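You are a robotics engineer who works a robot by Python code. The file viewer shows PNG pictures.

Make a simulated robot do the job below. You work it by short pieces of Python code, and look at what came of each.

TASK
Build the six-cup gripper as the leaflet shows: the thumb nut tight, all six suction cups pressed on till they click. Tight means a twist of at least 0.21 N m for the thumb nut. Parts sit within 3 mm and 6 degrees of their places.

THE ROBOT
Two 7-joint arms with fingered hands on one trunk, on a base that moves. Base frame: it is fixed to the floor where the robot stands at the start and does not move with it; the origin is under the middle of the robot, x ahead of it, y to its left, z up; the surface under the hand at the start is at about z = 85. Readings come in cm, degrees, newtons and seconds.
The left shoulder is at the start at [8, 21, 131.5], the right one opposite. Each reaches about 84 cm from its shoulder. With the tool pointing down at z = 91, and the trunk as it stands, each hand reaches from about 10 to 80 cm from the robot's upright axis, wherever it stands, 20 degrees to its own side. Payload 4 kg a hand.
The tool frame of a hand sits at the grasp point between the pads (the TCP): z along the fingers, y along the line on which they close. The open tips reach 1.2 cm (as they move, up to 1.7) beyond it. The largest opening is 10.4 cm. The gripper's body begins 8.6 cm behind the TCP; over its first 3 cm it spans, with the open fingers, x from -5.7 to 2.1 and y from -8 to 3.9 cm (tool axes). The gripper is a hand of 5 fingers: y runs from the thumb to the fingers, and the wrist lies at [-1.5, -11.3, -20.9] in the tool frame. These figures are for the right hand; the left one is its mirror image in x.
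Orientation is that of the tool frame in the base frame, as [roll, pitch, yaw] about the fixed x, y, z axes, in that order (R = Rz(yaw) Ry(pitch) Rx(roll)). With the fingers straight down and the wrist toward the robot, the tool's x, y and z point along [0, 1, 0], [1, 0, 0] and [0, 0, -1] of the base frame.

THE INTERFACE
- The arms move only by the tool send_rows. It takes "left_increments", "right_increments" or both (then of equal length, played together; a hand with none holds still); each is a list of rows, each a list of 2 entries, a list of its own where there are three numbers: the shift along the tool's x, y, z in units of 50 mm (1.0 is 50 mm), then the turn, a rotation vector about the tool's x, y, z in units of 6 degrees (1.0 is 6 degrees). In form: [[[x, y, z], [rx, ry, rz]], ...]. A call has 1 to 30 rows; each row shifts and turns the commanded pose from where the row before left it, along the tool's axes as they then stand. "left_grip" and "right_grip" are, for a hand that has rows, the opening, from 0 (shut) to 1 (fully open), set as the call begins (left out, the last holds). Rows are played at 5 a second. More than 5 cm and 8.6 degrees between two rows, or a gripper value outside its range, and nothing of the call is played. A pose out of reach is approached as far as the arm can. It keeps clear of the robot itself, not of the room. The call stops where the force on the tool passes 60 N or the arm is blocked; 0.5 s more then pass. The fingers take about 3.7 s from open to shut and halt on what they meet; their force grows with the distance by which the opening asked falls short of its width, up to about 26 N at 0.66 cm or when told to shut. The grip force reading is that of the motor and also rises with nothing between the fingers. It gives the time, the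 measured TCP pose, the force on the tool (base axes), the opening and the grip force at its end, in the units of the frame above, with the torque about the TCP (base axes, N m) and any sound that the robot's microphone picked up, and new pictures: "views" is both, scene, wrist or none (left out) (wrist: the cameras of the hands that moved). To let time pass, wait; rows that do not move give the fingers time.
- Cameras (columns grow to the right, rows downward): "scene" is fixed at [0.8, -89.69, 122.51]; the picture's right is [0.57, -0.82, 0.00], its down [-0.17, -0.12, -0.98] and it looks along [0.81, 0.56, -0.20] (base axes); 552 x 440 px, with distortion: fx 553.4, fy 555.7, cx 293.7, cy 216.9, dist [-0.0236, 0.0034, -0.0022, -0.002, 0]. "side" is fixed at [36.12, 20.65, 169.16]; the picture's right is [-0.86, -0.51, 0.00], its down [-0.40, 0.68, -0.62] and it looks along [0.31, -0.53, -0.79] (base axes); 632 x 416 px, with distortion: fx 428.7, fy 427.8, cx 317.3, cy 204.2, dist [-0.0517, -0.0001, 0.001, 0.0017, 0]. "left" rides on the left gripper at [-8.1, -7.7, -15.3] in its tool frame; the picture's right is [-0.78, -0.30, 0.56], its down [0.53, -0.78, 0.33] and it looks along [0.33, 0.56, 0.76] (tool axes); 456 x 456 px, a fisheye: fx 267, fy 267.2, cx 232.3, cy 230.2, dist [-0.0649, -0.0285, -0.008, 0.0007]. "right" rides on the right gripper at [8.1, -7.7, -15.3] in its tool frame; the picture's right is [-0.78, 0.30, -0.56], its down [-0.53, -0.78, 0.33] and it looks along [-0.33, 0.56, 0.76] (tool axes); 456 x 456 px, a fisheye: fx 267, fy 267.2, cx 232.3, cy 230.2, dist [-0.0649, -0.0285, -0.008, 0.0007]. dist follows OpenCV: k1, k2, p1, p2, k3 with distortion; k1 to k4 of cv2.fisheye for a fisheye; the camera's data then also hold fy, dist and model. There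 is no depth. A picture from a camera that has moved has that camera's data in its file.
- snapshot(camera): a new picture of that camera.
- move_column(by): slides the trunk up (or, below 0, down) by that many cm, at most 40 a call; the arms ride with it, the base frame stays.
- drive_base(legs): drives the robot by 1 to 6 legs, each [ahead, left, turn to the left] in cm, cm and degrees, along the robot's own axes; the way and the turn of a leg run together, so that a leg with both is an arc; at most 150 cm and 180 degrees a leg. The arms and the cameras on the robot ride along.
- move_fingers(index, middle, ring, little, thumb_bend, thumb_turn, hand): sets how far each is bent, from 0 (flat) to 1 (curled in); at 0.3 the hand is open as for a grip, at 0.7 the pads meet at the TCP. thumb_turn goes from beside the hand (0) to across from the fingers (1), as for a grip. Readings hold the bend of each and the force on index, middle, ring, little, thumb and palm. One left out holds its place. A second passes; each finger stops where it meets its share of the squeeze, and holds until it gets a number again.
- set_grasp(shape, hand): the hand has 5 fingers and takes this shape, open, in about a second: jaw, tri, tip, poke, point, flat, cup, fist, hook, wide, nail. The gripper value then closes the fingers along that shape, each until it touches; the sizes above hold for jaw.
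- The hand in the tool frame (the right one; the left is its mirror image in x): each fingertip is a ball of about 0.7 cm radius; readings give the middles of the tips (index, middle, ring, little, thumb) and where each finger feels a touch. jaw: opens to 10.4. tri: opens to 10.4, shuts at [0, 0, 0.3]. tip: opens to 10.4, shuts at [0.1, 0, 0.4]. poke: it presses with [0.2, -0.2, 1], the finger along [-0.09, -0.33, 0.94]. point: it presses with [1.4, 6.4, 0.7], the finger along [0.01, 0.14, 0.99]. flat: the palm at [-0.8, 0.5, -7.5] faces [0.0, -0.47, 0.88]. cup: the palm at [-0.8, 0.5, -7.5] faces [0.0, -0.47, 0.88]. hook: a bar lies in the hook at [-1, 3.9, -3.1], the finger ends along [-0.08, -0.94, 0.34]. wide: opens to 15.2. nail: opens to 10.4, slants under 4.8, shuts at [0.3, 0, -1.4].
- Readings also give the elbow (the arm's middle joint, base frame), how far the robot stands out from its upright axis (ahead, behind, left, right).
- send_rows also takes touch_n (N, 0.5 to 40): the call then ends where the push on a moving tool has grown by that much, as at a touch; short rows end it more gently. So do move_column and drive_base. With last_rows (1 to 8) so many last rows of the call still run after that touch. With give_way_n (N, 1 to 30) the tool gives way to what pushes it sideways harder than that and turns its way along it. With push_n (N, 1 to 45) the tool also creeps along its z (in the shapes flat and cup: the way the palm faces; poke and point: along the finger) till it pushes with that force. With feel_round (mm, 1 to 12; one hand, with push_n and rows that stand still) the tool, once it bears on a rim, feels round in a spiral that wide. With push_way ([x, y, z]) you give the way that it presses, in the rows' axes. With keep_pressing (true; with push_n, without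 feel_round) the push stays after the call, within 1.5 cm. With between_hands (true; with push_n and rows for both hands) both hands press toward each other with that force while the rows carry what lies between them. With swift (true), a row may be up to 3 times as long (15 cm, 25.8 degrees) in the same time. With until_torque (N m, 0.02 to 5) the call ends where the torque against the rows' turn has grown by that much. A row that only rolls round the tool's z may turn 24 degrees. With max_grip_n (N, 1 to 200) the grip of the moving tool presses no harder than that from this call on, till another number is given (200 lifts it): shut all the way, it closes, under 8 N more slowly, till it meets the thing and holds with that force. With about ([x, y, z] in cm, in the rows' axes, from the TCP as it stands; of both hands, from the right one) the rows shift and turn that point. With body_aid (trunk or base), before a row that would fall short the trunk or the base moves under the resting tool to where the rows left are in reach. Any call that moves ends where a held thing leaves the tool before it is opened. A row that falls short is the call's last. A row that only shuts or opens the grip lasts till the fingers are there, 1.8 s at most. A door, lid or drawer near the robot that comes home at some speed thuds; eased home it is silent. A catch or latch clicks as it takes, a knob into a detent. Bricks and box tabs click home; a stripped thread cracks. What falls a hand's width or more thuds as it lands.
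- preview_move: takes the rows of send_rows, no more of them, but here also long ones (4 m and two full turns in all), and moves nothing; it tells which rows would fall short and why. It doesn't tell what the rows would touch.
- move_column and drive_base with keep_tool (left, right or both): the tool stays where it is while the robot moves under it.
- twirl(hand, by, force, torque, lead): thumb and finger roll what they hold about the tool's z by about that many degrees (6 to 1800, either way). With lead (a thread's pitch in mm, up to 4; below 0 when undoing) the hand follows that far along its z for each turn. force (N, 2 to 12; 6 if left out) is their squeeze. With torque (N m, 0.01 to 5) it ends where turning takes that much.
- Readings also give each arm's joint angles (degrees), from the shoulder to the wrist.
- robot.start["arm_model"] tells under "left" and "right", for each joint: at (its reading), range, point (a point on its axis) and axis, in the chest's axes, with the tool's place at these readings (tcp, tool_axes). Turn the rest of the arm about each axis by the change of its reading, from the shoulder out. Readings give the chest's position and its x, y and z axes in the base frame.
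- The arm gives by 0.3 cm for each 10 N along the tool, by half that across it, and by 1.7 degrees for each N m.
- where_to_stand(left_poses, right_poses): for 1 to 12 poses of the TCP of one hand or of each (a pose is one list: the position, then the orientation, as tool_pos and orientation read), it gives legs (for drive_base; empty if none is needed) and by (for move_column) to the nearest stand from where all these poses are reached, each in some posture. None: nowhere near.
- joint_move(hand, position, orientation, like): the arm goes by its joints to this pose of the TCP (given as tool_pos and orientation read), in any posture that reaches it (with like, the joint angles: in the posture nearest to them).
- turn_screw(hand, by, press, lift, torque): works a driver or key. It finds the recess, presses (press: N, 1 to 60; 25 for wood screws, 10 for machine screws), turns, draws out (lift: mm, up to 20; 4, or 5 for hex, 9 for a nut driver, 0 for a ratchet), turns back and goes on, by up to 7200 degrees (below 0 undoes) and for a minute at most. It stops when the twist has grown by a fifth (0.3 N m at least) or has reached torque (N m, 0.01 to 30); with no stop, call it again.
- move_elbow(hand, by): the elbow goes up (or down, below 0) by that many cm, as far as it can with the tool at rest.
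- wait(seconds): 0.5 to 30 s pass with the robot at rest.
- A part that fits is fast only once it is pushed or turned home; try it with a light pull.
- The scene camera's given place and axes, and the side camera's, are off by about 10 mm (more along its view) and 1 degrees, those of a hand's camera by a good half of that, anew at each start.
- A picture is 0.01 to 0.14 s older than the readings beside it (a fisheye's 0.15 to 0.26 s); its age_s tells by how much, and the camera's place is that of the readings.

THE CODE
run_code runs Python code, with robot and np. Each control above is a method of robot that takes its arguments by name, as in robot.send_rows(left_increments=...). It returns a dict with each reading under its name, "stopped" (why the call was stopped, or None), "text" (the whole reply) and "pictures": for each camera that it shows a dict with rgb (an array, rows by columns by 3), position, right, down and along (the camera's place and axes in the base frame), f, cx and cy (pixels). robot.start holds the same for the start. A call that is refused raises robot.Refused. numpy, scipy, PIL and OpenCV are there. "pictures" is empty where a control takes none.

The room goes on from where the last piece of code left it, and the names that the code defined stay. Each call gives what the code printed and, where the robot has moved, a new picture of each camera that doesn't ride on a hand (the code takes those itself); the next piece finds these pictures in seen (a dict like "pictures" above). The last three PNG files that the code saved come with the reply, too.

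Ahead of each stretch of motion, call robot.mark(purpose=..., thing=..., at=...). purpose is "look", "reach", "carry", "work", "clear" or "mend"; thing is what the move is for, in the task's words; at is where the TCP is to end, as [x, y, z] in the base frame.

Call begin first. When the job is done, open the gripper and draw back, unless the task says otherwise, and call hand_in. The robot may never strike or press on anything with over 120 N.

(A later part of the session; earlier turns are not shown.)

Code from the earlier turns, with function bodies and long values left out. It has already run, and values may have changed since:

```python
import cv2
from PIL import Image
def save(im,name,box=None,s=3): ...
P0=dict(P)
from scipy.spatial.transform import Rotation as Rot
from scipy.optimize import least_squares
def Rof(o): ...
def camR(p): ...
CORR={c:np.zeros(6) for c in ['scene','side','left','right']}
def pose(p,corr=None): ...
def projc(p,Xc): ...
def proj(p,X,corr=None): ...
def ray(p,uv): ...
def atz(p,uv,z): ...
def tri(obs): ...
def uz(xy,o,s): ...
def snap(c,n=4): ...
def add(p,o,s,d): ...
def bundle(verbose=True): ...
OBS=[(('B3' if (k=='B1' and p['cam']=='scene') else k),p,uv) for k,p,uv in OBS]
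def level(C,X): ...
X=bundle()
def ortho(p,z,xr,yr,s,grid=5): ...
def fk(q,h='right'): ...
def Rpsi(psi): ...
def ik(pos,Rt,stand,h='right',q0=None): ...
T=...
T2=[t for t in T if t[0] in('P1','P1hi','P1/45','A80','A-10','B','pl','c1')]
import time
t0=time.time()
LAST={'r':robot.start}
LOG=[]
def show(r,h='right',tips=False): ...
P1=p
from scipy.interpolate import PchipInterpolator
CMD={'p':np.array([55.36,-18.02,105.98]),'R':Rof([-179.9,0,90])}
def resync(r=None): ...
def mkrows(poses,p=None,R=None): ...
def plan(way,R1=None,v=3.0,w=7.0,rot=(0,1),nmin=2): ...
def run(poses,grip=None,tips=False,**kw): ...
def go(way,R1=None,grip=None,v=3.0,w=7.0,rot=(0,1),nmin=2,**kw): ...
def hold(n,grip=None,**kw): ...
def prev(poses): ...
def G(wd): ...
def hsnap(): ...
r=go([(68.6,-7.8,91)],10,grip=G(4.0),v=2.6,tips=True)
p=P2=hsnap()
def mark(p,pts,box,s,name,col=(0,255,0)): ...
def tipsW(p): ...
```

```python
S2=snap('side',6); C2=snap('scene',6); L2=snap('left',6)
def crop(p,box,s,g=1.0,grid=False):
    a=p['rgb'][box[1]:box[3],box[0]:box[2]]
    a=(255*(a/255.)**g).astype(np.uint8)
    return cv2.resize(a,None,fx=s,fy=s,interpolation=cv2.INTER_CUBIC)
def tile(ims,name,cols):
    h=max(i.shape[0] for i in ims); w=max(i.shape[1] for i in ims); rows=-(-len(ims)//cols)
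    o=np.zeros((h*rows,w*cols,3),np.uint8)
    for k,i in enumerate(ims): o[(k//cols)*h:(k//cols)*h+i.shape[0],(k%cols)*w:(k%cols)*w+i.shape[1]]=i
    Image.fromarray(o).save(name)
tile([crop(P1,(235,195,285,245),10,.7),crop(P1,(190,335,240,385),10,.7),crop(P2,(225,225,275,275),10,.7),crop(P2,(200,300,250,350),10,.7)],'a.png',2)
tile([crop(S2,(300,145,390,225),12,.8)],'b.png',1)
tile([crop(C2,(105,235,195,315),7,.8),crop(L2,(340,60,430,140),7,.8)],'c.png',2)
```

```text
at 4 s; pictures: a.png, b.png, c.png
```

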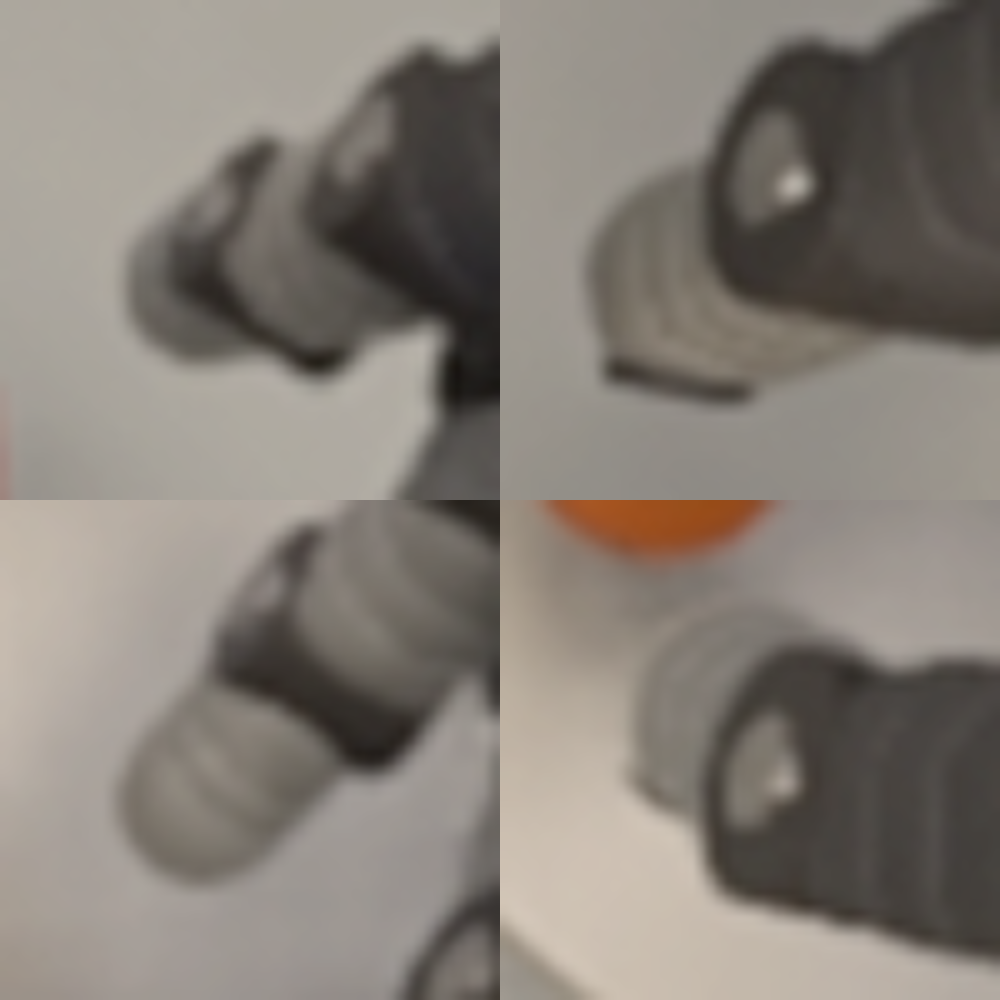

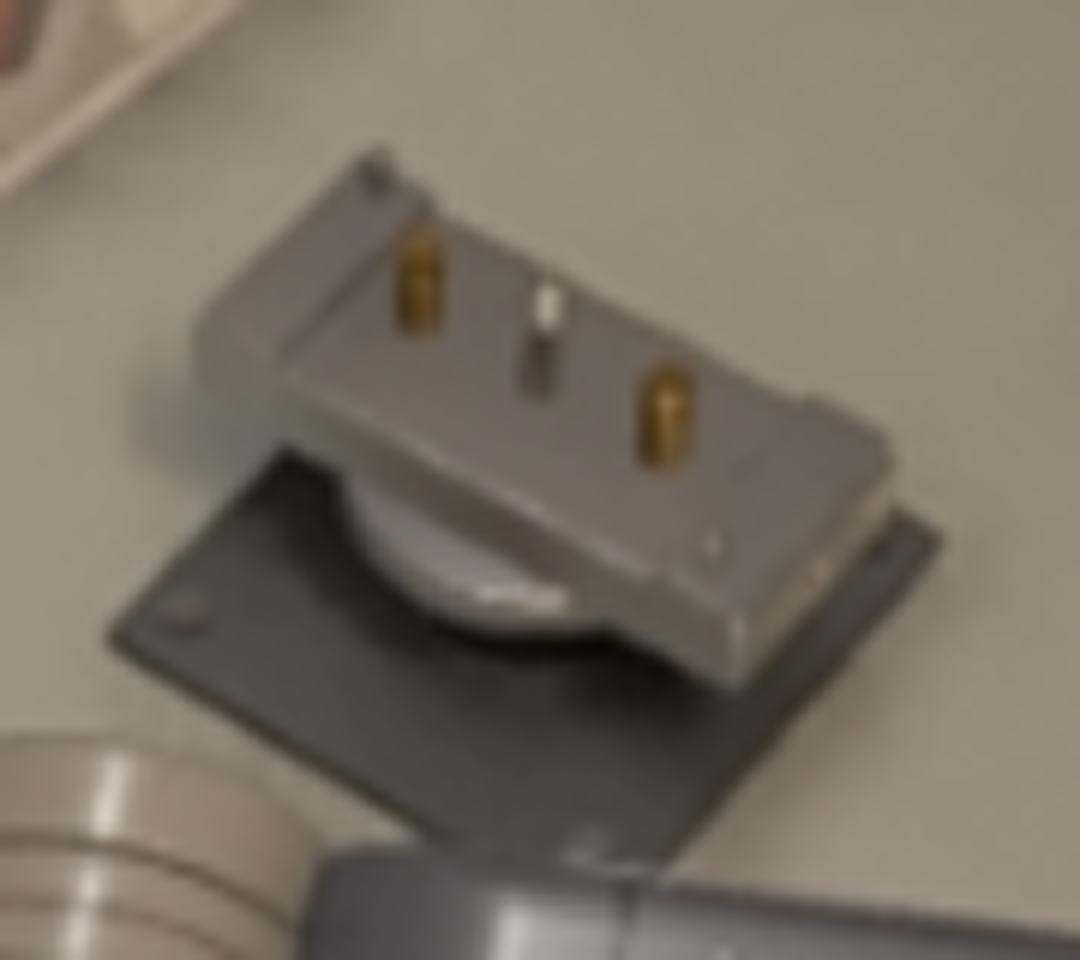

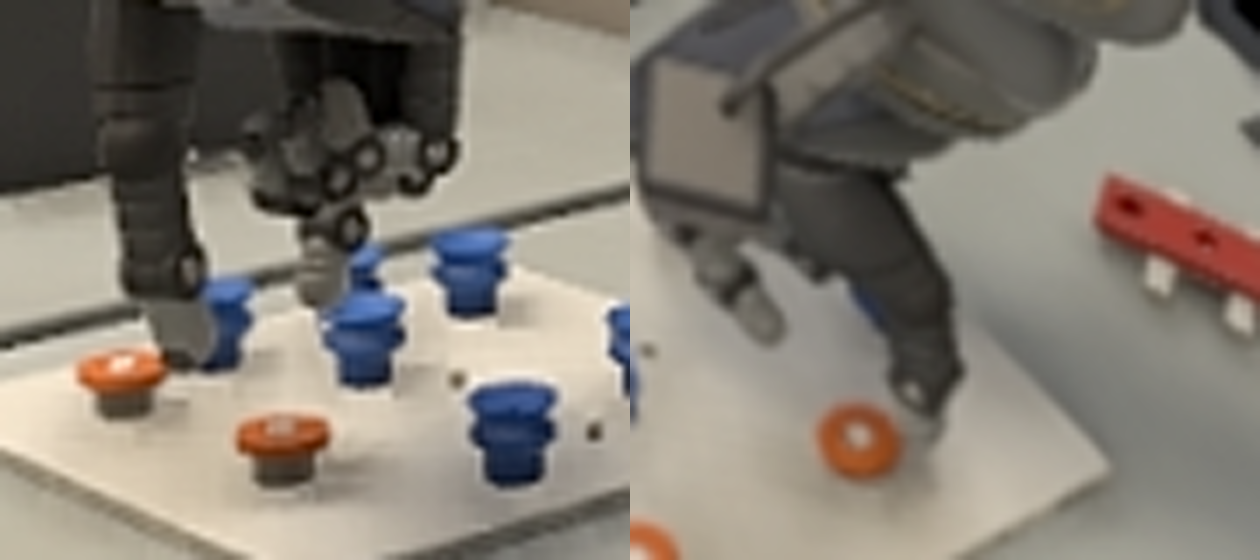

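```python
add(P2,(60,40),4,dict(BA=(61,684),BB=(710,1327),BD=(619,319),c1=(675,422),c2=(562,443),c3=(440,538),c4=(633,634),w1=(357,718),w2=(627,1002),nut=(919,515),h1=(1056,1256),h2=(1049,1350)))
OBS=[o for o in OBS if not(o[0] in('P2','S','D2') and o[1]['cam']=='side')]
add(S2,(300,145),12,dict(P2=(423,247),P1=(671,381),S=(549,293),D2=(380,160),D1=(717,528),FL=(106,636),NR=(945,537)))
add(P0['scene'],(175,255),7,dict(P1=(554,364),D1=(392,405),NL=(237,705),NR=(655,900),FR=(1057,692)))
KN=[]
def known(p,Xw,uv,sig=1.0): KN.append((p,np.array(Xw),uv,sig))
P1['tcp']=np.array([55.35,-18.02,106.0]);P1['Rt']=Rof([-179.9,0,90]);P1['tips']=np.array([[0.1,5.84,0.29]]*4+[[-0.06,-5.86,0.28]])
MOUNT=np.array([8.1,-7.7,-15.3])
def tipsC(p): return {k:p['position']+p['Rt']@(p['tips'][i]-MOUNT) for k,i in(('i',0),('t',4))}
known(P1,tipsC(P1)['i'],uz((198,288),(235,195),10)); known(P1,tipsC(P1)['t'],uz((185,272),(190,335),10),1.5)
known(P2,tipsC(P2)['i'],uz((203,300),(225,225),10)); known(P2,tipsC(P2)['t'],uz((235,205),(200,300),10),1.5)
known(C2,tipsW(P2)['i'],uz((322,280),(105,235),7)); known(C2,tipsW(P2)['t'],uz((183,338),(105,235),7))
known(L2,tipsW(P2)['i'],uz((135,325),(340,60),7)); known(L2,tipsW(P2)['t'],uz((285,418),(340,60),7))
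def kn(C,X): return np.concatenate([(proj(p,x,C[p['cam']])[0]-uv)/s for p,x,uv,s in KN])
EXTRA=[level]; X=bundle(False); print(CORR); print(kn(CORR,X).reshape(-1,2).T); print(X['w2'],X['BA'])
EXTRA=[level,kn]; X=bundle(); print(kn(CORR,X).reshape(-1,2).T)
```

```text
{'scene': array([-0.16, -0.86,  1.93,  0.52, -0.28, -1.12]), 'side': array([-0.64, -0.06, -1.23, -0.58,  0.4 ,  0.29]), 'left': array([ 0.45, -0.94,  0.31,  0.39,  0.21,  0.51]), 'right': array([-0.24,  0.05, -0.02, -0.16, -0.16,  0.06])}
[[ 0.23  0.82 -1.01 -0.63  1.35  1.8  -3.08 -2.52]
 [-7.29 -4.94 -7.21 -4.73 -0.56 -1.55 -1.07 -1.5 ]]
[68.53 -8.26 87.33] [66.09  4.84 85.8 ]
scene [ 0.27 -1.07  2.45  0.51 -0.48 -1.17] [0.37 0.35 0.4  0.18 0.2  0.19]
side [-0.89 -0.18 -1.33 -0.61  0.18  0.12] [0.44 0.42 0.27 0.25 0.27 0.15]
left [ 0.19 -1.17  0.47  0.24  0.07  0.32] [0.2  0.16 0.21 0.18 0.2  0.21]
right [-0.2  -0.43  0.14  0.   -0.27 -0.12] [0.06 0.07 0.12 0.14 0.12 0.15]
A1 [ 98.73 -14.45  88.3 ] [0.19 0.12 0.15] [0.4, 0.4, 0.3, 0.2]
A2 [ 98.03 -18.75  88.3 ] [0.19 0.13 0.15] [0.2, 0.1, 0.1, 0.1]
A3 [ 97.26 -23.09  88.29] [0.2  0.13 0.15] [0.4, 0.5, 0.2, 0.3]
A_h [ 95.51 -18.32  86.27] [0.19 0.12 0.16] [0.3, 0.2, 0.0, 0.3]
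B1 [103.28 -33.17  88.3 ] [0.26 0.17 0.15] [0.1, 0.4, 0.1]
B3 [ 94.65 -32.18  88.31] [0.2  0.15 0.15] [0.8, 0.1, 0.1, 0.3]
BA [66.52  5.14 85.82] [0.09 0.07 0.12] [1.1, 0.3, 0.4, 0.1, 0.2]
BB [ 64.39 -14.39  85.83] [0.08 0.07 0.11] [0.1, 0.1, 0.3, 0.1, 0.1]
BC [ 84.84 -16.58  85.83] [0.14 0.1  0.12] [0.2, 0.3, 0.4, 0.3]
BD [86.93  2.92 85.83] [0.14 0.08 0.12] [0.3, 0.1, 0.3, 0.2]
D1 [ 60.12 -37.61  93.71] [0.14 0.14 0.14] [0.3, 0.2]
D2 [ 70.64 -43.    93.57] [0.17 0.15 0.15] [0.0, 0.0]
FL [ 72.32 -34.7   85.8 ] [0.29 0.31 0.42] [0.2, 0.2, 0.1]
NR [ 58.32 -45.95  85.99] [0.17 0.17 0.16] [0.2, 0.1]
P1 [ 62.44 -39.99  94.45] [0.15 0.15 0.15] [0.0, 0.0]
P2 [ 68.31 -40.6   94.42] [0.16 0.15 0.15] [0.1, 0.2]
S [ 65.37 -40.2   95.4 ] [0.15 0.15 0.15] [0.4, 0.8]
c1 [82.4  -0.73 88.02] [0.12 0.07 0.12] [0.4, 0.5, 0.3, 0.2, 0.4]
c2 [78.78  0.92 88.02] [0.11 0.07 0.12] [0.3, 0.1, 0.4, 0.2, 0.2]
c3 [74.08  1.23 88.02] [0.1  0.06 0.12] [0.3, 0.2, 0.2, 0.1, 0.1]
c4 [75.82 -3.39 88.02] [0.1  0.07 0.12] [0.4, 0.2, 0.4, 0.1, 0.1]
c5 [ 80.34 -10.49  88.02] [0.12 0.09 0.12] [0.6, 0.3, 0.5, 0.0]
c6 [ 72.84 -12.86  88.03] [0.1  0.08 0.12] [0.6, 0.2, 0.1, 0.2]
h1 [ 70.85 -23.78  86.98] [0.1  0.09 0.12] [0.2, 0.2, 0.1, 0.3, 0.2]
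h2 [ 68.17 -25.1   86.98] [0.1  0.1  0.12] [0.3, 0.2, 0.1, 0.2, 0.2]
h3 [ 65.51 -26.41  86.98] [0.11 0.1  0.12] [0.2, 0.0, 0.3, 0.2]
nut [89.88 -8.69 86.63] [0.16 0.09 0.14] [0.2, 0.4, 0.4, 0.1, 0.3]
w1 [69.87 -0.1  87.34] [0.09 0.06 0.12] [0.2, 0.3, 0.1, 0.2, 0.3]
w2 [69.01 -7.97 87.35] [0.08 0.07 0.12] [0.1, 0.3, 0.1, 0.2, 0.2]
[[ 0.48  0.49 -1.   -0.88  0.43  0.68 -0.37  0.22]
 [-0.76  0.19 -0.04  0.54  0.45 -0.47 -0.39 -0.56]]
at 4 s; pictures: none, as the robot has not moved
```

```python
def circ(c,r,R=np.eye(3),n=48):
    a=np.linspace(0,2*np.pi,n+1); return np.array(c)+(np.c_[np.cos(a),np.sin(a),0*a]*r)@R.T
def ov(p,curves,ctr=None,half=30,s=8,g=.8,col=(0,255,0),ret=False):
    ctr=np.vstack(curves).mean(0) if ctr is None else ctr
    u=np.round(proj(p,ctr)[0]).astype(int); box=np.array([max(u[0]-half,0),max(u[1]-half,0),u[0]+half,u[1]+half])
    a=crop(p,box,s,g); b=a.copy()
    for c in curves:
        q=((proj(p,c)-box[:2]+.5)*s-.5); cv2.polylines(b,[np.round(q*16).astype(np.int32)],False,col,1,cv2.LINE_AA,4)
    a=cv2.addWeighted(a,.3,b,.7,0); cv2.putText(a,'%s %d,%d x%d'%(p['cam'],box[0],box[1],s),(2,12),0,.4,(255,255,0),1)
    return a
from scipy.ndimage import map_coordinates
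def edgefit(pics,model,x0,chan,sig0=None,rng=3.0,it=5,verbose=True):
    # model(x,p)->(N,2) closed or open image curves with outward normals; chan(rgb)-> high inside
    x=np.array(x0,float); ims=[chan(p['rgb'].astype(float)) for p in pics]
    for k in range(it):
        D=[]
        for p,im in zip(pics,ims):
            u,nr=model(x,p); t=np.arange(-rng,rng+.01,.1); q=u[:,None]+t[None,:,None]*nr[:,None]
            v=map_coordinates(im,[q[...,1],q[...,0]],order=3,mode='nearest'); g=-np.gradient(v,axis=1)*10; j=g.argmax(1); gm=g.max(1)
            w=np.clip(gm/np.percentile(gm,75),0,1)*(j>0)*(j<len(t)-1); D.append((u+t[j][:,None]*nr,nr,w))
        def f(y):
            r=[((model(y,p)[0]-e)*nr).sum(1)*w/.3 for p,(e,nr,w) in zip(pics,D)]
            return np.concatenate(r)
        def f2(y):
            r=f(y); r=np.sign(r)*np.sqrt(np.log1p(r**2))
            return r if sig0 is None else np.r_[r,(y-x0)/sig0]
        x=least_squares(f2,x).x; rng=max(1.5,rng*.7)
    if verbose: print('fit',np.round(x,3),'med res px',round(float(np.median(np.abs(f(x)))*.3),2))
    return x
DIRS=np.c_[np.cos(np.arange(48)*np.pi/24),np.sin(np.arange(48)*np.pi/24)]
def hullpts(p,pts):
    u=proj(p,pts); return u[(u@DIRS.T).argmax(0)],DIRS
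orange=lambda a:a[...,0]-a[...,2]*.5-a[...,1]*.5
def washer(c,r=1.2,h=.4,R=np.eye(3)): return [circ(np.array(c)+R[:,2]*h/2,r,R,144),circ(np.array(c)-R[:,2]*h/2,r,R,144)]
W={}
for k in('w2','w1'):
    W[k]=x=edgefit([P2,P1,P0['scene'],P0['left'],P0['side']],lambda x,p:hullpts(p,np.vstack(washer(x[:3],x[3],x[4]))),np.r_[X[k]-[0,0,.3],1.2,.4],orange)
x=W['w2']; cs=washer(x[:3],x[3],x[4])+[circ(x[:3]+[0,0,x[4]/2],.5)]
tile([ov(P2,cs,half=25,s=10),ov(P0['scene'],cs,half=12,s=20),ov(P1,cs,half=12,s=20),ov(P0['left'],cs,half=12,s=20)],'a.png',2)
```

```text
fit [69.05 -7.98 87.18  1.25  0.24] med res px 0.18
fit [69.89 -0.1  87.19  1.25  0.22] med res px 0.1
at 4 s; pictures: a.png
```

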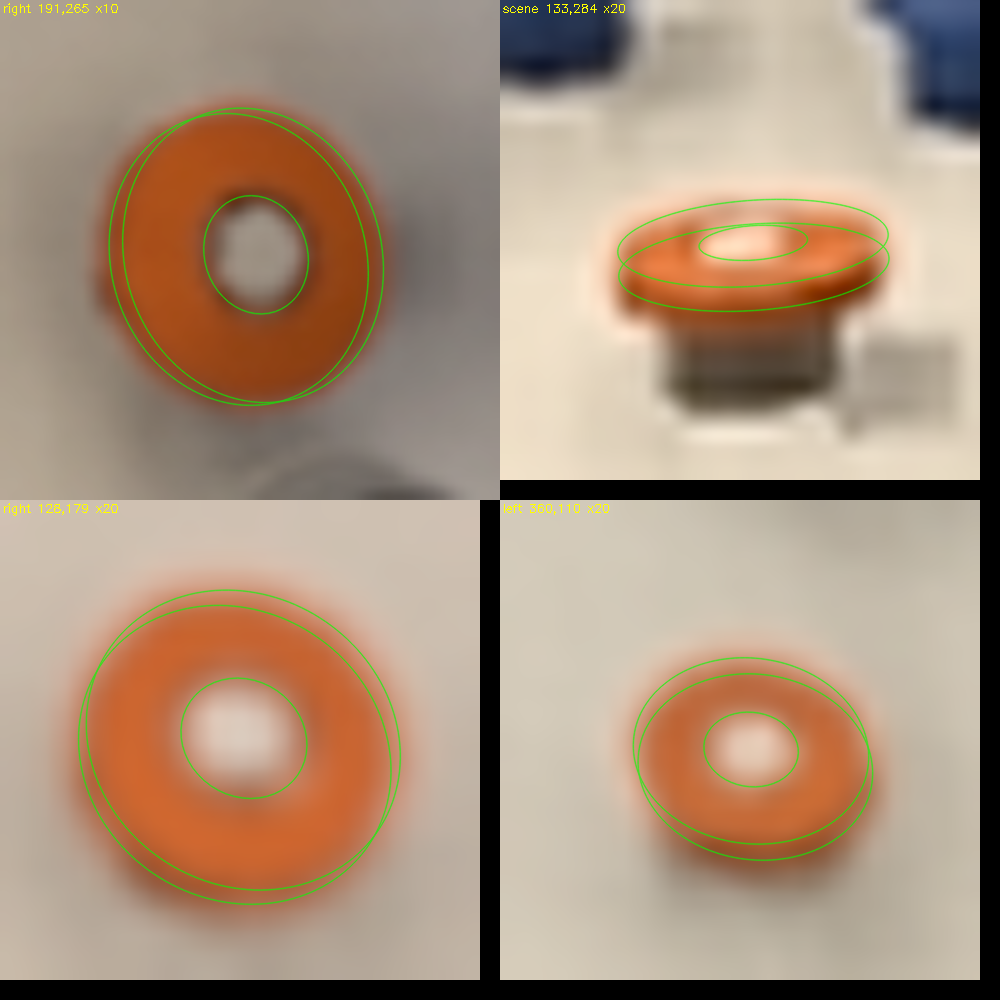

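```python
def hsnap():
    p=snap('right'); r=LAST['r']; p['tcp']=np.array(r['right_tool_pos']); p['Rt']=Rof(r['right_orientation']); p['tips']=np.array(r['right_fingertips'])
    p['tcpc']=p['position']-p['Rt']@MOUNT; p['cmd']=CMD['p'].copy()
    print('   cam tcp',p['tcpc'],'-cmd',p['tcpc']-CMD['p'],'-read',p['tcpc']-p['tcp'])
    return p
CMD['p']=CMD['p']+[.1,.07,-.1]
r=go([(69.04,-8.0,87.45)],v=1.5,tips=True)
p=P3=hsnap(); C3=snap('scene'); L3=snap('left')
def ball(p,c,r):
    t,_=pose(p); z=(c-t)/np.linalg.norm(c-t); x=np.cross(z,[0,0,1.]); x/=np.linalg.norm(x); return circ(c,r,np.c_[x,np.cross(z,x),z])
def tipcs(q,p): return [ball(q,tipsC(p)['i'],.7),ball(q,tipsC(p)['t'],.8)]
x=W['w2']; cs=washer([x[0],x[1],87.08],1.27,.4)
tile([ov(q,cs+tipcs(q,p),half=h,s=s) for q,h,s in((p,50,6),(C3,25,12),(L3,25,12))],'a.png',2)
```

```text
t 5.4 stop: None pos [68.89, -7.85, 87.65] ori [-179.9, 0.0, 99.9] F [-0.6, 0.0, -0.2] T [-0.04, 0.0, 0.02] w 3.88 gf 0.0 ff [0.0, 0.0, 0.1, 0.1, 0.0, 0.0]
[[0.03, 2.7, 0.42], [-0.9, -0.43, -4.71], [-2.54, -0.65, -5.48], [-3.57, -0.83, -6.2], [0.02, -2.82, 0.33]] [0.54, 0.93, 0.95, 0.96, 0.55, 1.0]
    right joints allow a turn about the tool's z of : [50.0, -40.0]
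    q [-1.0, 49.0, -29.5, 37.5, 14.8, -46.5, 11.9] chest [0.42, 0.01, 131.54]
    err [-0.15  0.15  0.2 ] [-0.02  0.1  -0.1 ]
   cam tcp [69.06 -7.85 87.51] -cmd [0.02 0.15 0.06] -read [ 0.17 -0.   -0.14]
at 5 s; pictures: scene, side, a.png
```

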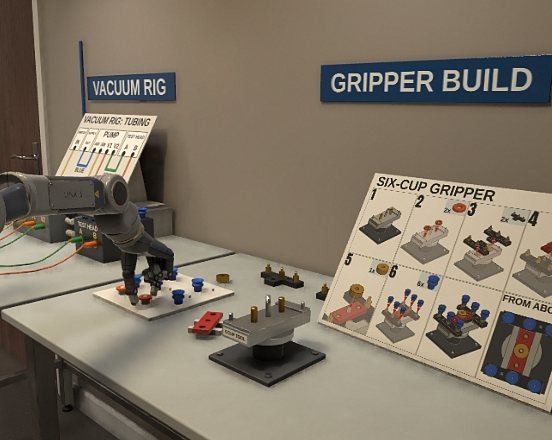

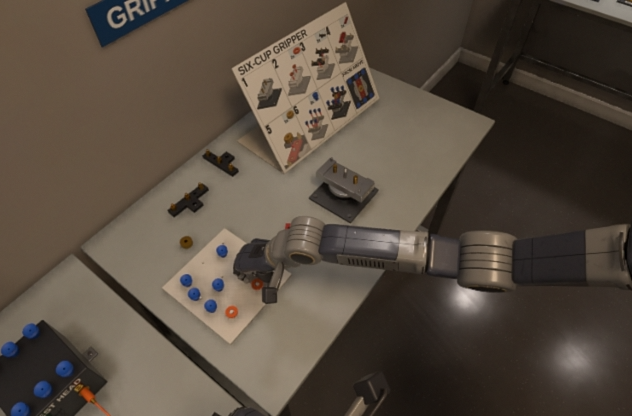

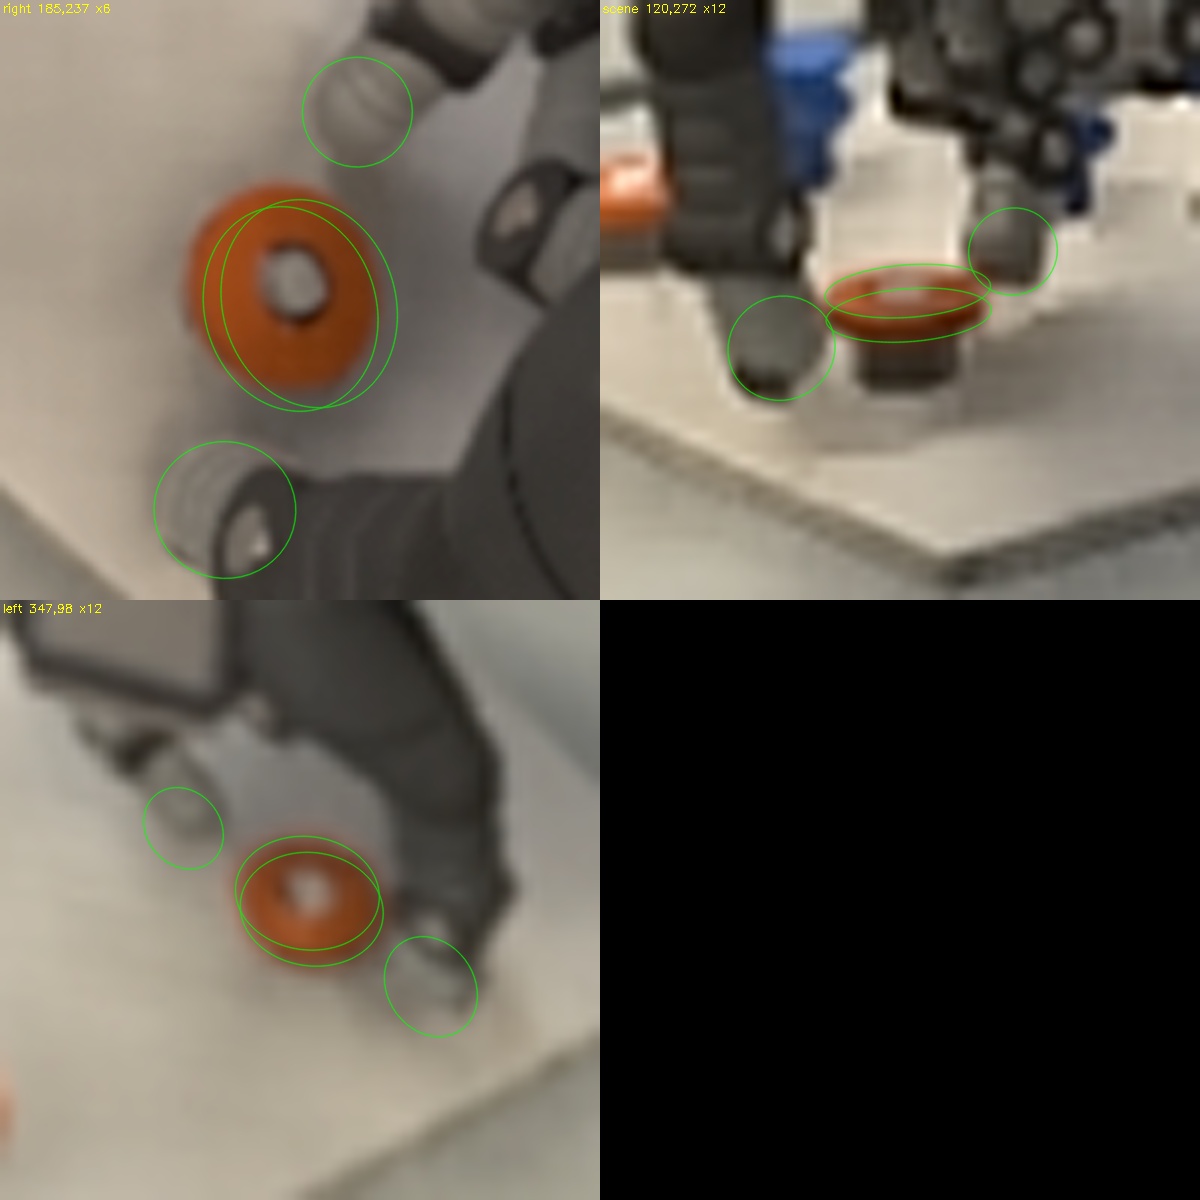

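```python
def pose(p,corr=None,dp=None):
    d=CORR[p['cam']] if corr is None else corr
    R=camR(p); t=np.array(p['position'],float)
    e=p.get('dp') if dp is None else dp
    if e is not None:
        Q=Rot.from_rotvec(np.radians(e[3:])).as_matrix(); c=p['tcpc']; t=c+e[:3]+Q@(t-c); R=Q@R
    return t+R@d[:3], R@Rot.from_rotvec(np.radians(d[3:])).as_matrix()
def proj(p,X,corr=None,dp=None):
    t,R=pose(p,corr,dp); return projc(p,(np.atleast_2d(X)-t)@R)
def tool(p,dp=None):
    e=p.get('dp',np.zeros(6)) if dp is None else dp
    return p['tcpc']+e[:3], Rot.from_rotvec(np.radians(e[3:])).as_matrix()@camR(p)@CAM2TOOL
CAM2TOOL=Rot.from_matrix([camR(q).T@q['Rt'] for q in(P1,P2,P3)]).mean().as_matrix()
for q in (P1,P2): q['tcpc']=q['position']-q['Rt']@MOUNT
P1['cmd']=np.array([55.36,-18.02,105.98])+[.1,.07,-.1]; P2['cmd']=np.array([68.6,-7.8,91])+[.1,.07,-.1]
OBS=[(k,P1 if p is P0['right'] else p,uv) for k,p,uv in OBS]
def tipsC(p):
    t,R=tool(p); return {'i':t+R@p['tips'][0],'t':t+R@p['tips'][4]}
KN2=[(KN[j][0],hp,i,KN[j][2],KN[j][3]) for j,(hp,i) in enumerate([(P1,0),(P1,4)]+[(P2,0),(P2,4)]*3)]
def patch(p,c,half,res):
    g=np.arange(-half,half+1)*res; A,B=np.meshgrid(g,g); uv=proj(p,np.c_[c[0]+A.ravel(),c[1]+B.ravel(),np.full(A.size,c[2])]).astype(np.float32)
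    return cv2.remap(p['rgb'].astype(np.float32),uv[:,0].reshape(A.shape),uv[:,1].reshape(A.shape),cv2.INTER_CUBIC)
def track(k,ref,p,size=.5,srch=.5,res=.025):
    uv=[o[2] for o in OBS if o[0]==k and o[1] is ref][0]; c=atz(ref,uv,X[k][2]); h=int(size/res); s=int(srch/res)
    m=cv2.matchTemplate(patch(p,c,h+s,res),patch(ref,c,h,res),cv2.TM_CCOEFF_NORMED); j=np.unravel_index(m.argmax(),m.shape)
    return proj(p,c+[(j[1]-s)*res,(j[0]-s)*res,0])[0], (m.max() if 0<min(j) and max(j)<2*s else 0)
def autoadd(ref,p,keys,th=.85,**kw):
    o=[]
    for k in keys:
        uv,sc=track(k,ref,p,**kw); o.append('%s %.2f %s'%(k,sc,np.round(uv-proj(p,X[k])[0],1)))
        if sc>th: OBS.append((k,p,uv))
    print(o)
def prior(p,e):
    m=(p['tcp']+p['tcpc']+p['cmd'])/3-p['tcpc']; return np.r_[(e[:3]-m)/.08,e[3:]/.1]
def bundle(verbose=True,keys=None):
    cnt={}
    for o in OBS: cnt[o[0]]=cnt.get(o[0],0)+1
    names=sorted(k for k in cnt if cnt[k]>1)
    X0=np.array([tri([(p,uv) for k,p,uv in OBS if k==n]) for n in names]); cams=list(CORR); groups={}
    for k,p,uv in OBS:
        if k in names: g=groups.setdefault(id(p),[p,[],[]]); g[1].append(names.index(k)); g[2].append(uv)
    HP=[g[0] for g in groups.values() if g[0]['cam']=='right']; n0=24+6*len(HP)
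    def f(x):
        C={c:x[6*i:6*i+6] for i,c in enumerate(cams)}; E={id(p):x[24+6*i:30+6*i] for i,p in enumerate(HP)}; X=x[n0:].reshape(-1,3); r=[]
        for p,ii,uv in groups.values(): r.append(((proj(p,X[ii],C[p['cam']],E.get(id(p)))-np.array(uv))/.35).ravel())
        for c in cams: r.append(C[c]/(np.array([.8,.8,1.5,.8,.8,.8]) if c in('scene','side') else np.array([.5,.5,.7,.5,.5,.5])))
        for p in HP: r.append(prior(p,E[id(p)]))
        for p,hp,i,uv,sg in KN2:
            t,R=tool(hp,E.get(id(hp))); r.append((proj(p,t+R@hp['tips'][i],C[p['cam']],E.get(id(p)))[0]-uv)/sg*1.5)
        for e in EXTRA: r.append(e(C,dict(zip(names,X))))
        return np.concatenate(r)
    s=least_squares(f,np.r_[np.concatenate([CORR[c] for c in cams]+[p.get('dp',np.zeros(6)) for p in HP]),X0.ravel()],loss='soft_l1',f_scale=2,max_nfev=15,ftol=1e-4)
    for i,c in enumerate(cams): CORR[c]=s.x[6*i:6*i+6]
    for i,p in enumerate(HP): p['dp']=s.x[24+6*i:30+6*i]
    X=dict(zip(names,s.x[n0:].reshape(-1,3))); sd=np.sqrt(np.diag(np.linalg.inv(s.jac.T@s.jac)))
    if verbose:
        for i,c in enumerate(cams): print(c,CORR[c],sd[6*i:6*i+6])
        for p in HP: print('dp',p['dp'],'true-cmd',tool(p)[0]-p['cmd'],'true-read',tool(p)[0]-p['tcp'])
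        for i,n in enumerate(names):
            if keys is None or n in keys: print(n,X[n],sd[n0+3*i:n0+3+3*i],[round(float(np.linalg.norm(proj(p,X[n])-uv)),1) for k,p,uv in OBS if k==n])
    return X
EXTRA=[level]
autoadd(P2,P3,['BA','BB','BD','c1','c2','c3','c4','w1','w2','nut','h1','h2'])
X=bundle(keys=['w1','w2','BA','P1','P2','S','c3'])
t,R=tool(P3); print('tcp',t,'washer pin in tool',R.T@(X['w2']-t))
```

```text
['BA 0.99 [ 0.4 -1.1]', 'BB 0.98 [-3.2 -3.6]', 'BD 1.00 [-1.4  0.4]', 'c1 0.97 [-2.8  0.4]', 'c2 0.98 [-2.4  0.3]', 'c3 0.99 [-2. -0.]', 'c4 0.99 [-2.9 -0.8]', 'w1 0.98 [-1.2 -1.6]', 'w2 0.91 [-3.2 -3.2]', 'nut 0.99 [-2.5 -0.1]', 'h1 0.00 [-2.1 -0.5]', 'h2 0.00 [-2.  -0.8]']
scene [ 0.6  -0.9   1.01  0.53 -0.37 -1.15] [0.44 0.33 0.52 0.17 0.24 0.18]
side [-0.7  -0.48 -2.45 -0.74  0.1   0.22] [0.45 0.43 0.37 0.25 0.27 0.2 ]
left [-0.02 -0.87  0.18  0.25 -0.07  0.39] [0.22 0.18 0.23 0.19 0.21 0.21]
right [-0.19 -0.37  0.07  0.21 -0.33 -0.  ] [0.07 0.08 0.1  0.19 0.17 0.19]
dp [-0.1  -0.09  0.03 -0.02  0.05 -0.06] true-cmd [-0.04 -0.07  0.03] true-read [ 0.07 -0.   -0.09]
dp [ 0.06  0.09 -0.11  0.03 -0.04  0.03] true-cmd [ 0.03  0.09 -0.11] true-read [ 0.11  0.06 -0.32]
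dp [-0.14 -0.06  0.2  -0.   -0.    0.02] true-cmd [-0.12  0.09  0.25] true-read [ 0.03 -0.06  0.05]
BA [66.67  5.39 85.42] [0.1  0.1  0.14] [1.1, 0.4, 0.4, 0.0, 0.2, 0.1]
P1 [ 62.47 -40.43  94.16] [0.16 0.18 0.15] [0.0, 0.0]
P2 [ 68.44 -41.06  94.14] [0.16 0.18 0.15] [0.1, 0.1]
S [ 65.44 -40.66  95.13] [0.16 0.18 0.15] [0.4, 0.8]
c3 [74.38  1.4  87.64] [0.11 0.09 0.13] [0.3, 0.2, 0.1, 0.1, 0.1, 0.1]
w1 [70.09  0.05 86.96] [0.1  0.08 0.13] [0.2, 0.3, 0.1, 0.2, 0.2, 0.2]
w2 [69.21 -7.94 86.97] [0.09 0.07 0.13] [0.1, 0.3, 0.0, 0.1, 0.2, 0.2]
tcp [68.92 -7.91 87.7 ] washer pin in tool [-0.07  0.28  0.73]
at 5 s; pictures: none, as the robot has not moved
```

```python
tile([crop(C3,(122,282,162,312),16,.7),crop(L3,(352,105,392,135),16,.7),crop(C2,(122,262,162,292),16,.7),crop(L2,(350,95,390,125),16,.7)],'a.png',2)
mark(P3,{**X,**tipsC(P3)},(40,40,380,400),3,'b.png')
```

```text
at 5 s; pictures: a.png, b.png
```

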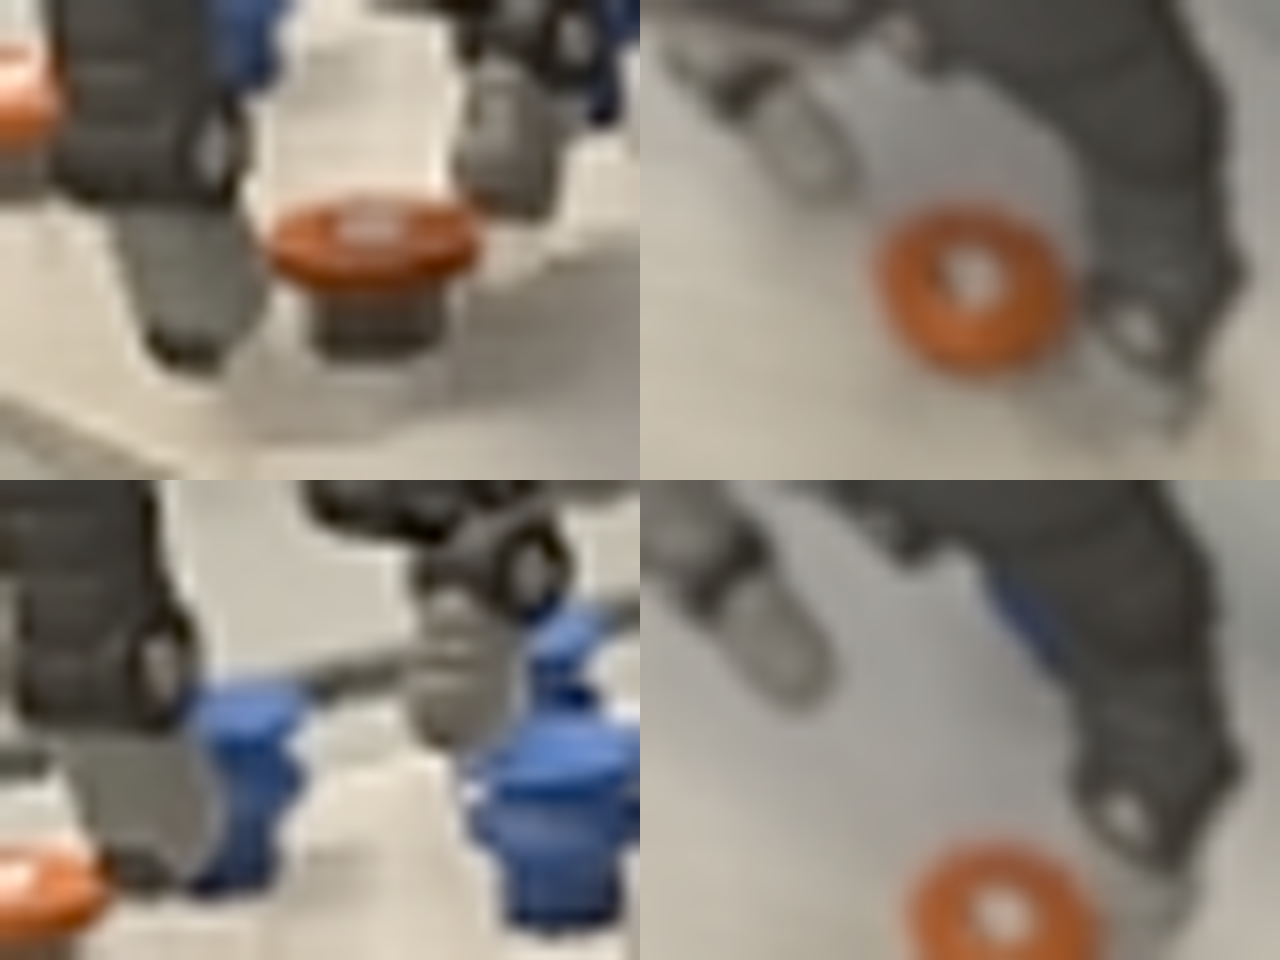

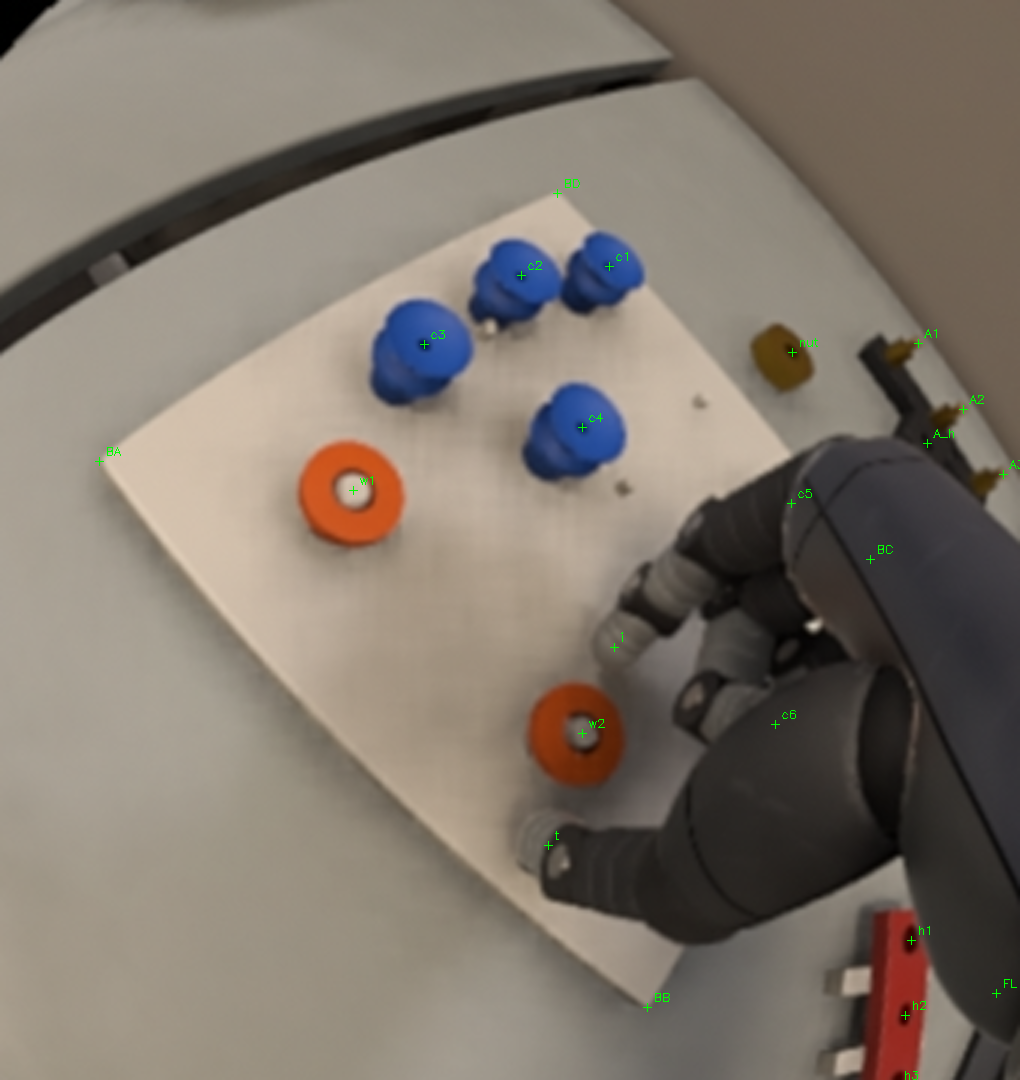

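```python
KN2=KN2[:4]+[(C3,P3,0,uz((507,168),(122,282),16),.6),(C3,P3,4,uz((197,293),(122,282),16),.8),(C2,P2,0,uz((463,218),(122,262),16),.6),(C2,P2,4,uz((152,335),(122,262),16),.8),
 (L3,P3,0,uz((175,160),(352,105),16),.6),(L3,P3,4,uz((510,378),(352,105),16),1.2),(L2,P2,0,uz((152,190),(350,95),16),.6),(L2,P2,4,uz((500,410),(350,95),16),1.2)]
for q in (L2,L3):
    print(q['position']-P0['left']['position'],[np.round(track(k,P0['left'],{**P0['left'],'rgb':q['rgb']},size=1.2)[0]-[o[2] for o in OBS if o[0]==k and o[1] is P0['left']][0],2) for k in('h2','A_h')])
    for k in('position','right','down','along'): q[k]=P0['left'][k]
X=bundle(keys=['w1','w2','BA','P1','P2','S','c3'])
t,R=tool(P3); print('tcp',t,'washer pin in tool',R.T@(X['w2']-t))
print(np.array([proj(p,tool(hp)[0]+tool(hp)[1]@hp['tips'][i])[0]-uv for p,hp,i,uv,sg in KN2]).T)
```

```text
[0.   0.05 0.05] [array([-0.03, -0.1 ]), array([-0.04, -0.15])]
[0.   0.05 0.04] [array([-0.03, -0.1 ]), array([ 0.07, -0.09])]
scene [ 0.49 -0.94  1.31  0.54 -0.39 -1.11] [0.43 0.33 0.5  0.16 0.23 0.18]
side [-0.75 -0.5  -2.35 -0.76  0.13  0.21] [0.45 0.43 0.36 0.25 0.27 0.2 ]
left [-0.06 -0.9   0.19  0.25 -0.04  0.4 ] [0.22 0.17 0.22 0.19 0.21 0.21]
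right [-0.18 -0.39 -0.    0.2  -0.35  0.  ] [0.07 0.08 0.09 0.19 0.17 0.19]
dp [-0.09 -0.08  0.02 -0.02  0.06 -0.06] true-cmd [-0.02 -0.06  0.01] true-read [ 0.09  0.01 -0.11]
dp [ 0.05  0.09 -0.09  0.02 -0.03  0.02] true-cmd [ 0.01  0.09 -0.09] true-read [ 0.09  0.06 -0.3 ]
dp [-0.14 -0.07  0.2   0.01 -0.02  0.03] true-cmd [-0.12  0.08  0.26] true-read [ 0.03 -0.07  0.06]
BA [66.62  5.4  85.55] [0.09 0.09 0.11] [1.0, 0.4, 0.4, 0.0, 0.3, 0.1]
P1 [ 62.43 -40.31  94.27] [0.15 0.16 0.13] [0.0, 0.0]
P2 [ 68.38 -40.94  94.24] [0.16 0.17 0.14] [0.1, 0.2]
S [ 65.39 -40.54  95.23] [0.15 0.17 0.14] [0.4, 0.8]
c3 [74.3   1.42 87.77] [0.1  0.08 0.11] [0.4, 0.2, 0.2, 0.1, 0.1, 0.2]
w1 [70.03  0.07 87.09] [0.09 0.08 0.11] [0.2, 0.3, 0.1, 0.2, 0.2, 0.3]
w2 [69.15 -7.89 87.1 ] [0.08 0.07 0.11] [0.0, 0.3, 0.0, 0.2, 0.3, 0.2]
tcp [68.92 -7.92 87.71] washer pin in tool [-0.01  0.23  0.61]
[[ 0.41  1.2  -0.94 -1.02 -0.12  0.16  0.32  0.41  0.26 -0.08 -0.18 -0.22]
 [-0.28 -0.19  0.27  0.58 -1.22 -1.07  0.43  0.4   1.1   0.54 -0.26 -1.07]]
at 5 s; pictures: none, as the robot has not moved
```

```python
def tstep(d): return CMD['p']+CMD['R']@np.array(d,float)
q=tstep([0.02,0.18,0.3])
r=run([(q,CMD['R'])]*7,grip=0,max_grip_n=7,tips=True)
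p=P4=hsnap(); C4=snap('scene'); L4=snap('left')
tile([crop(C4,(122,282,162,312),16,.7),crop(L4,(352,105,392,135),16,.7),crop(p,(185,245,291,325),6,.7)],'a.png',2)
```

```text
t 7.2 stop: None pos [69.1, -7.92, 87.25] ori [-180.0, 0.1, 99.9] F [0.3, -0.1, 0.2] T [0.03, 0.01, 0.01] w 2.09 gf 7.1 ff [6.3, 0.1, 0.1, 0.0, 6.4, 0.0]
[[0.05, 1.72, 0.41], [-0.86, -0.32, -5.4], [-2.38, -0.75, -6.25], [-3.56, -0.71, -6.8], [0.05, -1.72, 0.31]] [0.61, 0.98, 1.0, 1.0, 0.62, 1.0]
    left_mean force : [0.05, 0.11, 0.15]
    right_mean force : [-0.09, 0.13, 0.02]
    right_touch : [[0.02, 1.29, 0.31], None, None, None, [0.15, -1.1, 0.33]]
    right joints allow a turn about the tool's z of : [50.0, -40.0]
    q [-1.3, 49.4, -29.5, 36.1, 14.9, -45.6, 11.8] chest [0.4, 0.01, 131.54]
    err [-0.11  0.03  0.1 ] [-0.1  -0.02 -0.1 ]
   cam tcp [69.23 -7.98 87.18] -cmd [ 0.02 -0.03  0.03] -read [ 0.13 -0.06 -0.07]
at 7 s; pictures: scene, side, a.png
```

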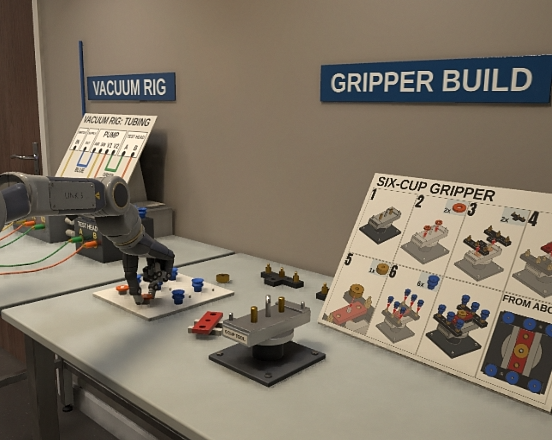

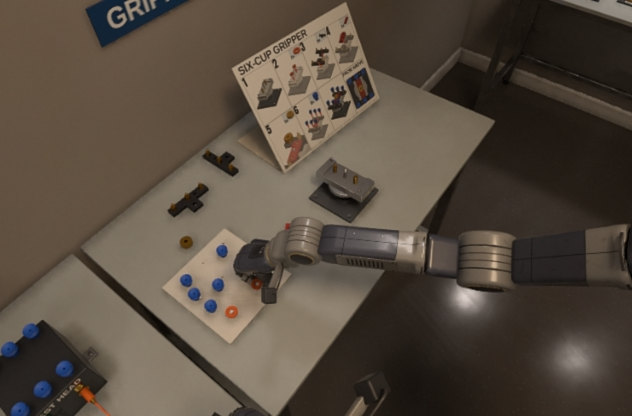

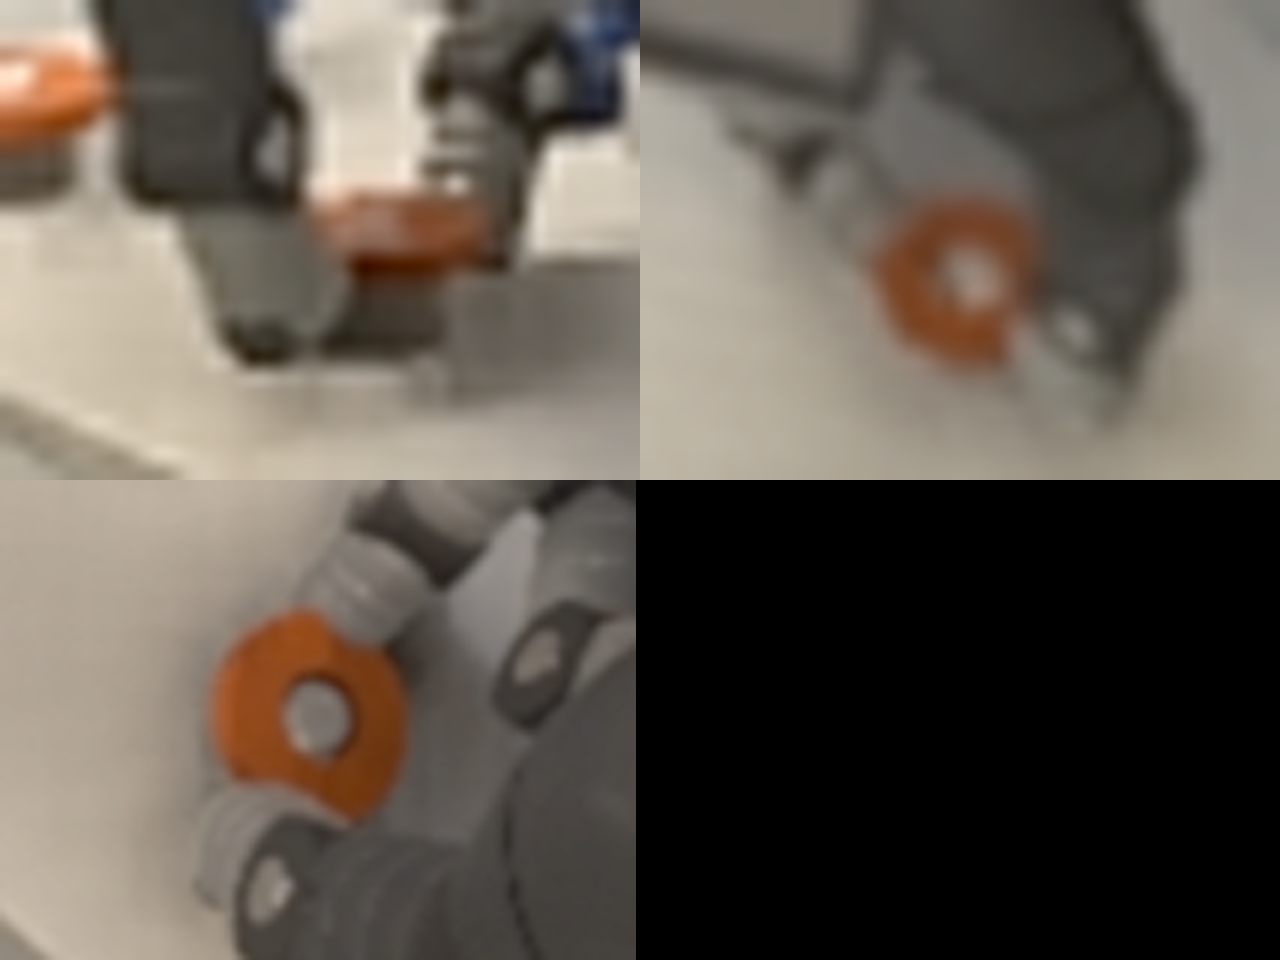

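```python
robot.mark(purpose='carry',thing='first washer',at=[68.4,-40.9,93.4])
c=CMD['p'].copy()
r=go([c+[0,0,2.5],(69,-14,95),(68.5,-33,99),(68.38,-40.94,97.0)],-50,v=3.2,rot=(.2,.95),tips=True)
p=P5=hsnap(); C5=snap('scene'); S5=snap('side')
mark(p,{k:X[k] for k in('P1','P2','S','D1','D2','FL','NR','h1','h2','h3')},(100,170,360,440),5,'a.png')
tile([crop(C5,(205,265,330,390),9,.8)],'b.png',1); save(p['rgb'],'c.png',None,2)
```

```text
t 11.8 stop: None pos [68.27, -40.95, 97.2] ori [-180.0, 0.0, 40.2] F [0.7, 0.0, 0.0] T [0.0, 0.02, 0.04] w 2.01 gf 7.1 ff [5.9, 0.0, 0.0, 0.0, 5.8, 0.0]
[[0.05, 1.72, 0.41], [-0.88, -0.16, -5.8], [-2.5, -0.49, -6.51], [-3.73, -0.63, -7.01], [0.05, -1.72, 0.31]] [0.62, 1.0, 1.0, 1.0, 0.63, 1.0]
    right_touch : [[-0.02, 1.29, 0.33], None, None, None, [-0.04, -1.12, 0.33]]
    right joints allow a turn about the tool's z of : [30.0, -80.0]
    q [21.2, 56.0, -21.8, 42.3, -8.1, -69.1, 46.6] chest [0.45, 0.02, 131.62]
    err [-0.11 -0.01  0.2 ] [0.  0.  0.2]
   cam tcp [ 68.26 -40.87  96.92] -cmd [-0.12  0.07 -0.08] -read [-0.01  0.08 -0.28]
at 12 s; pictures: scene, side, a.png, b.png, c.png
```

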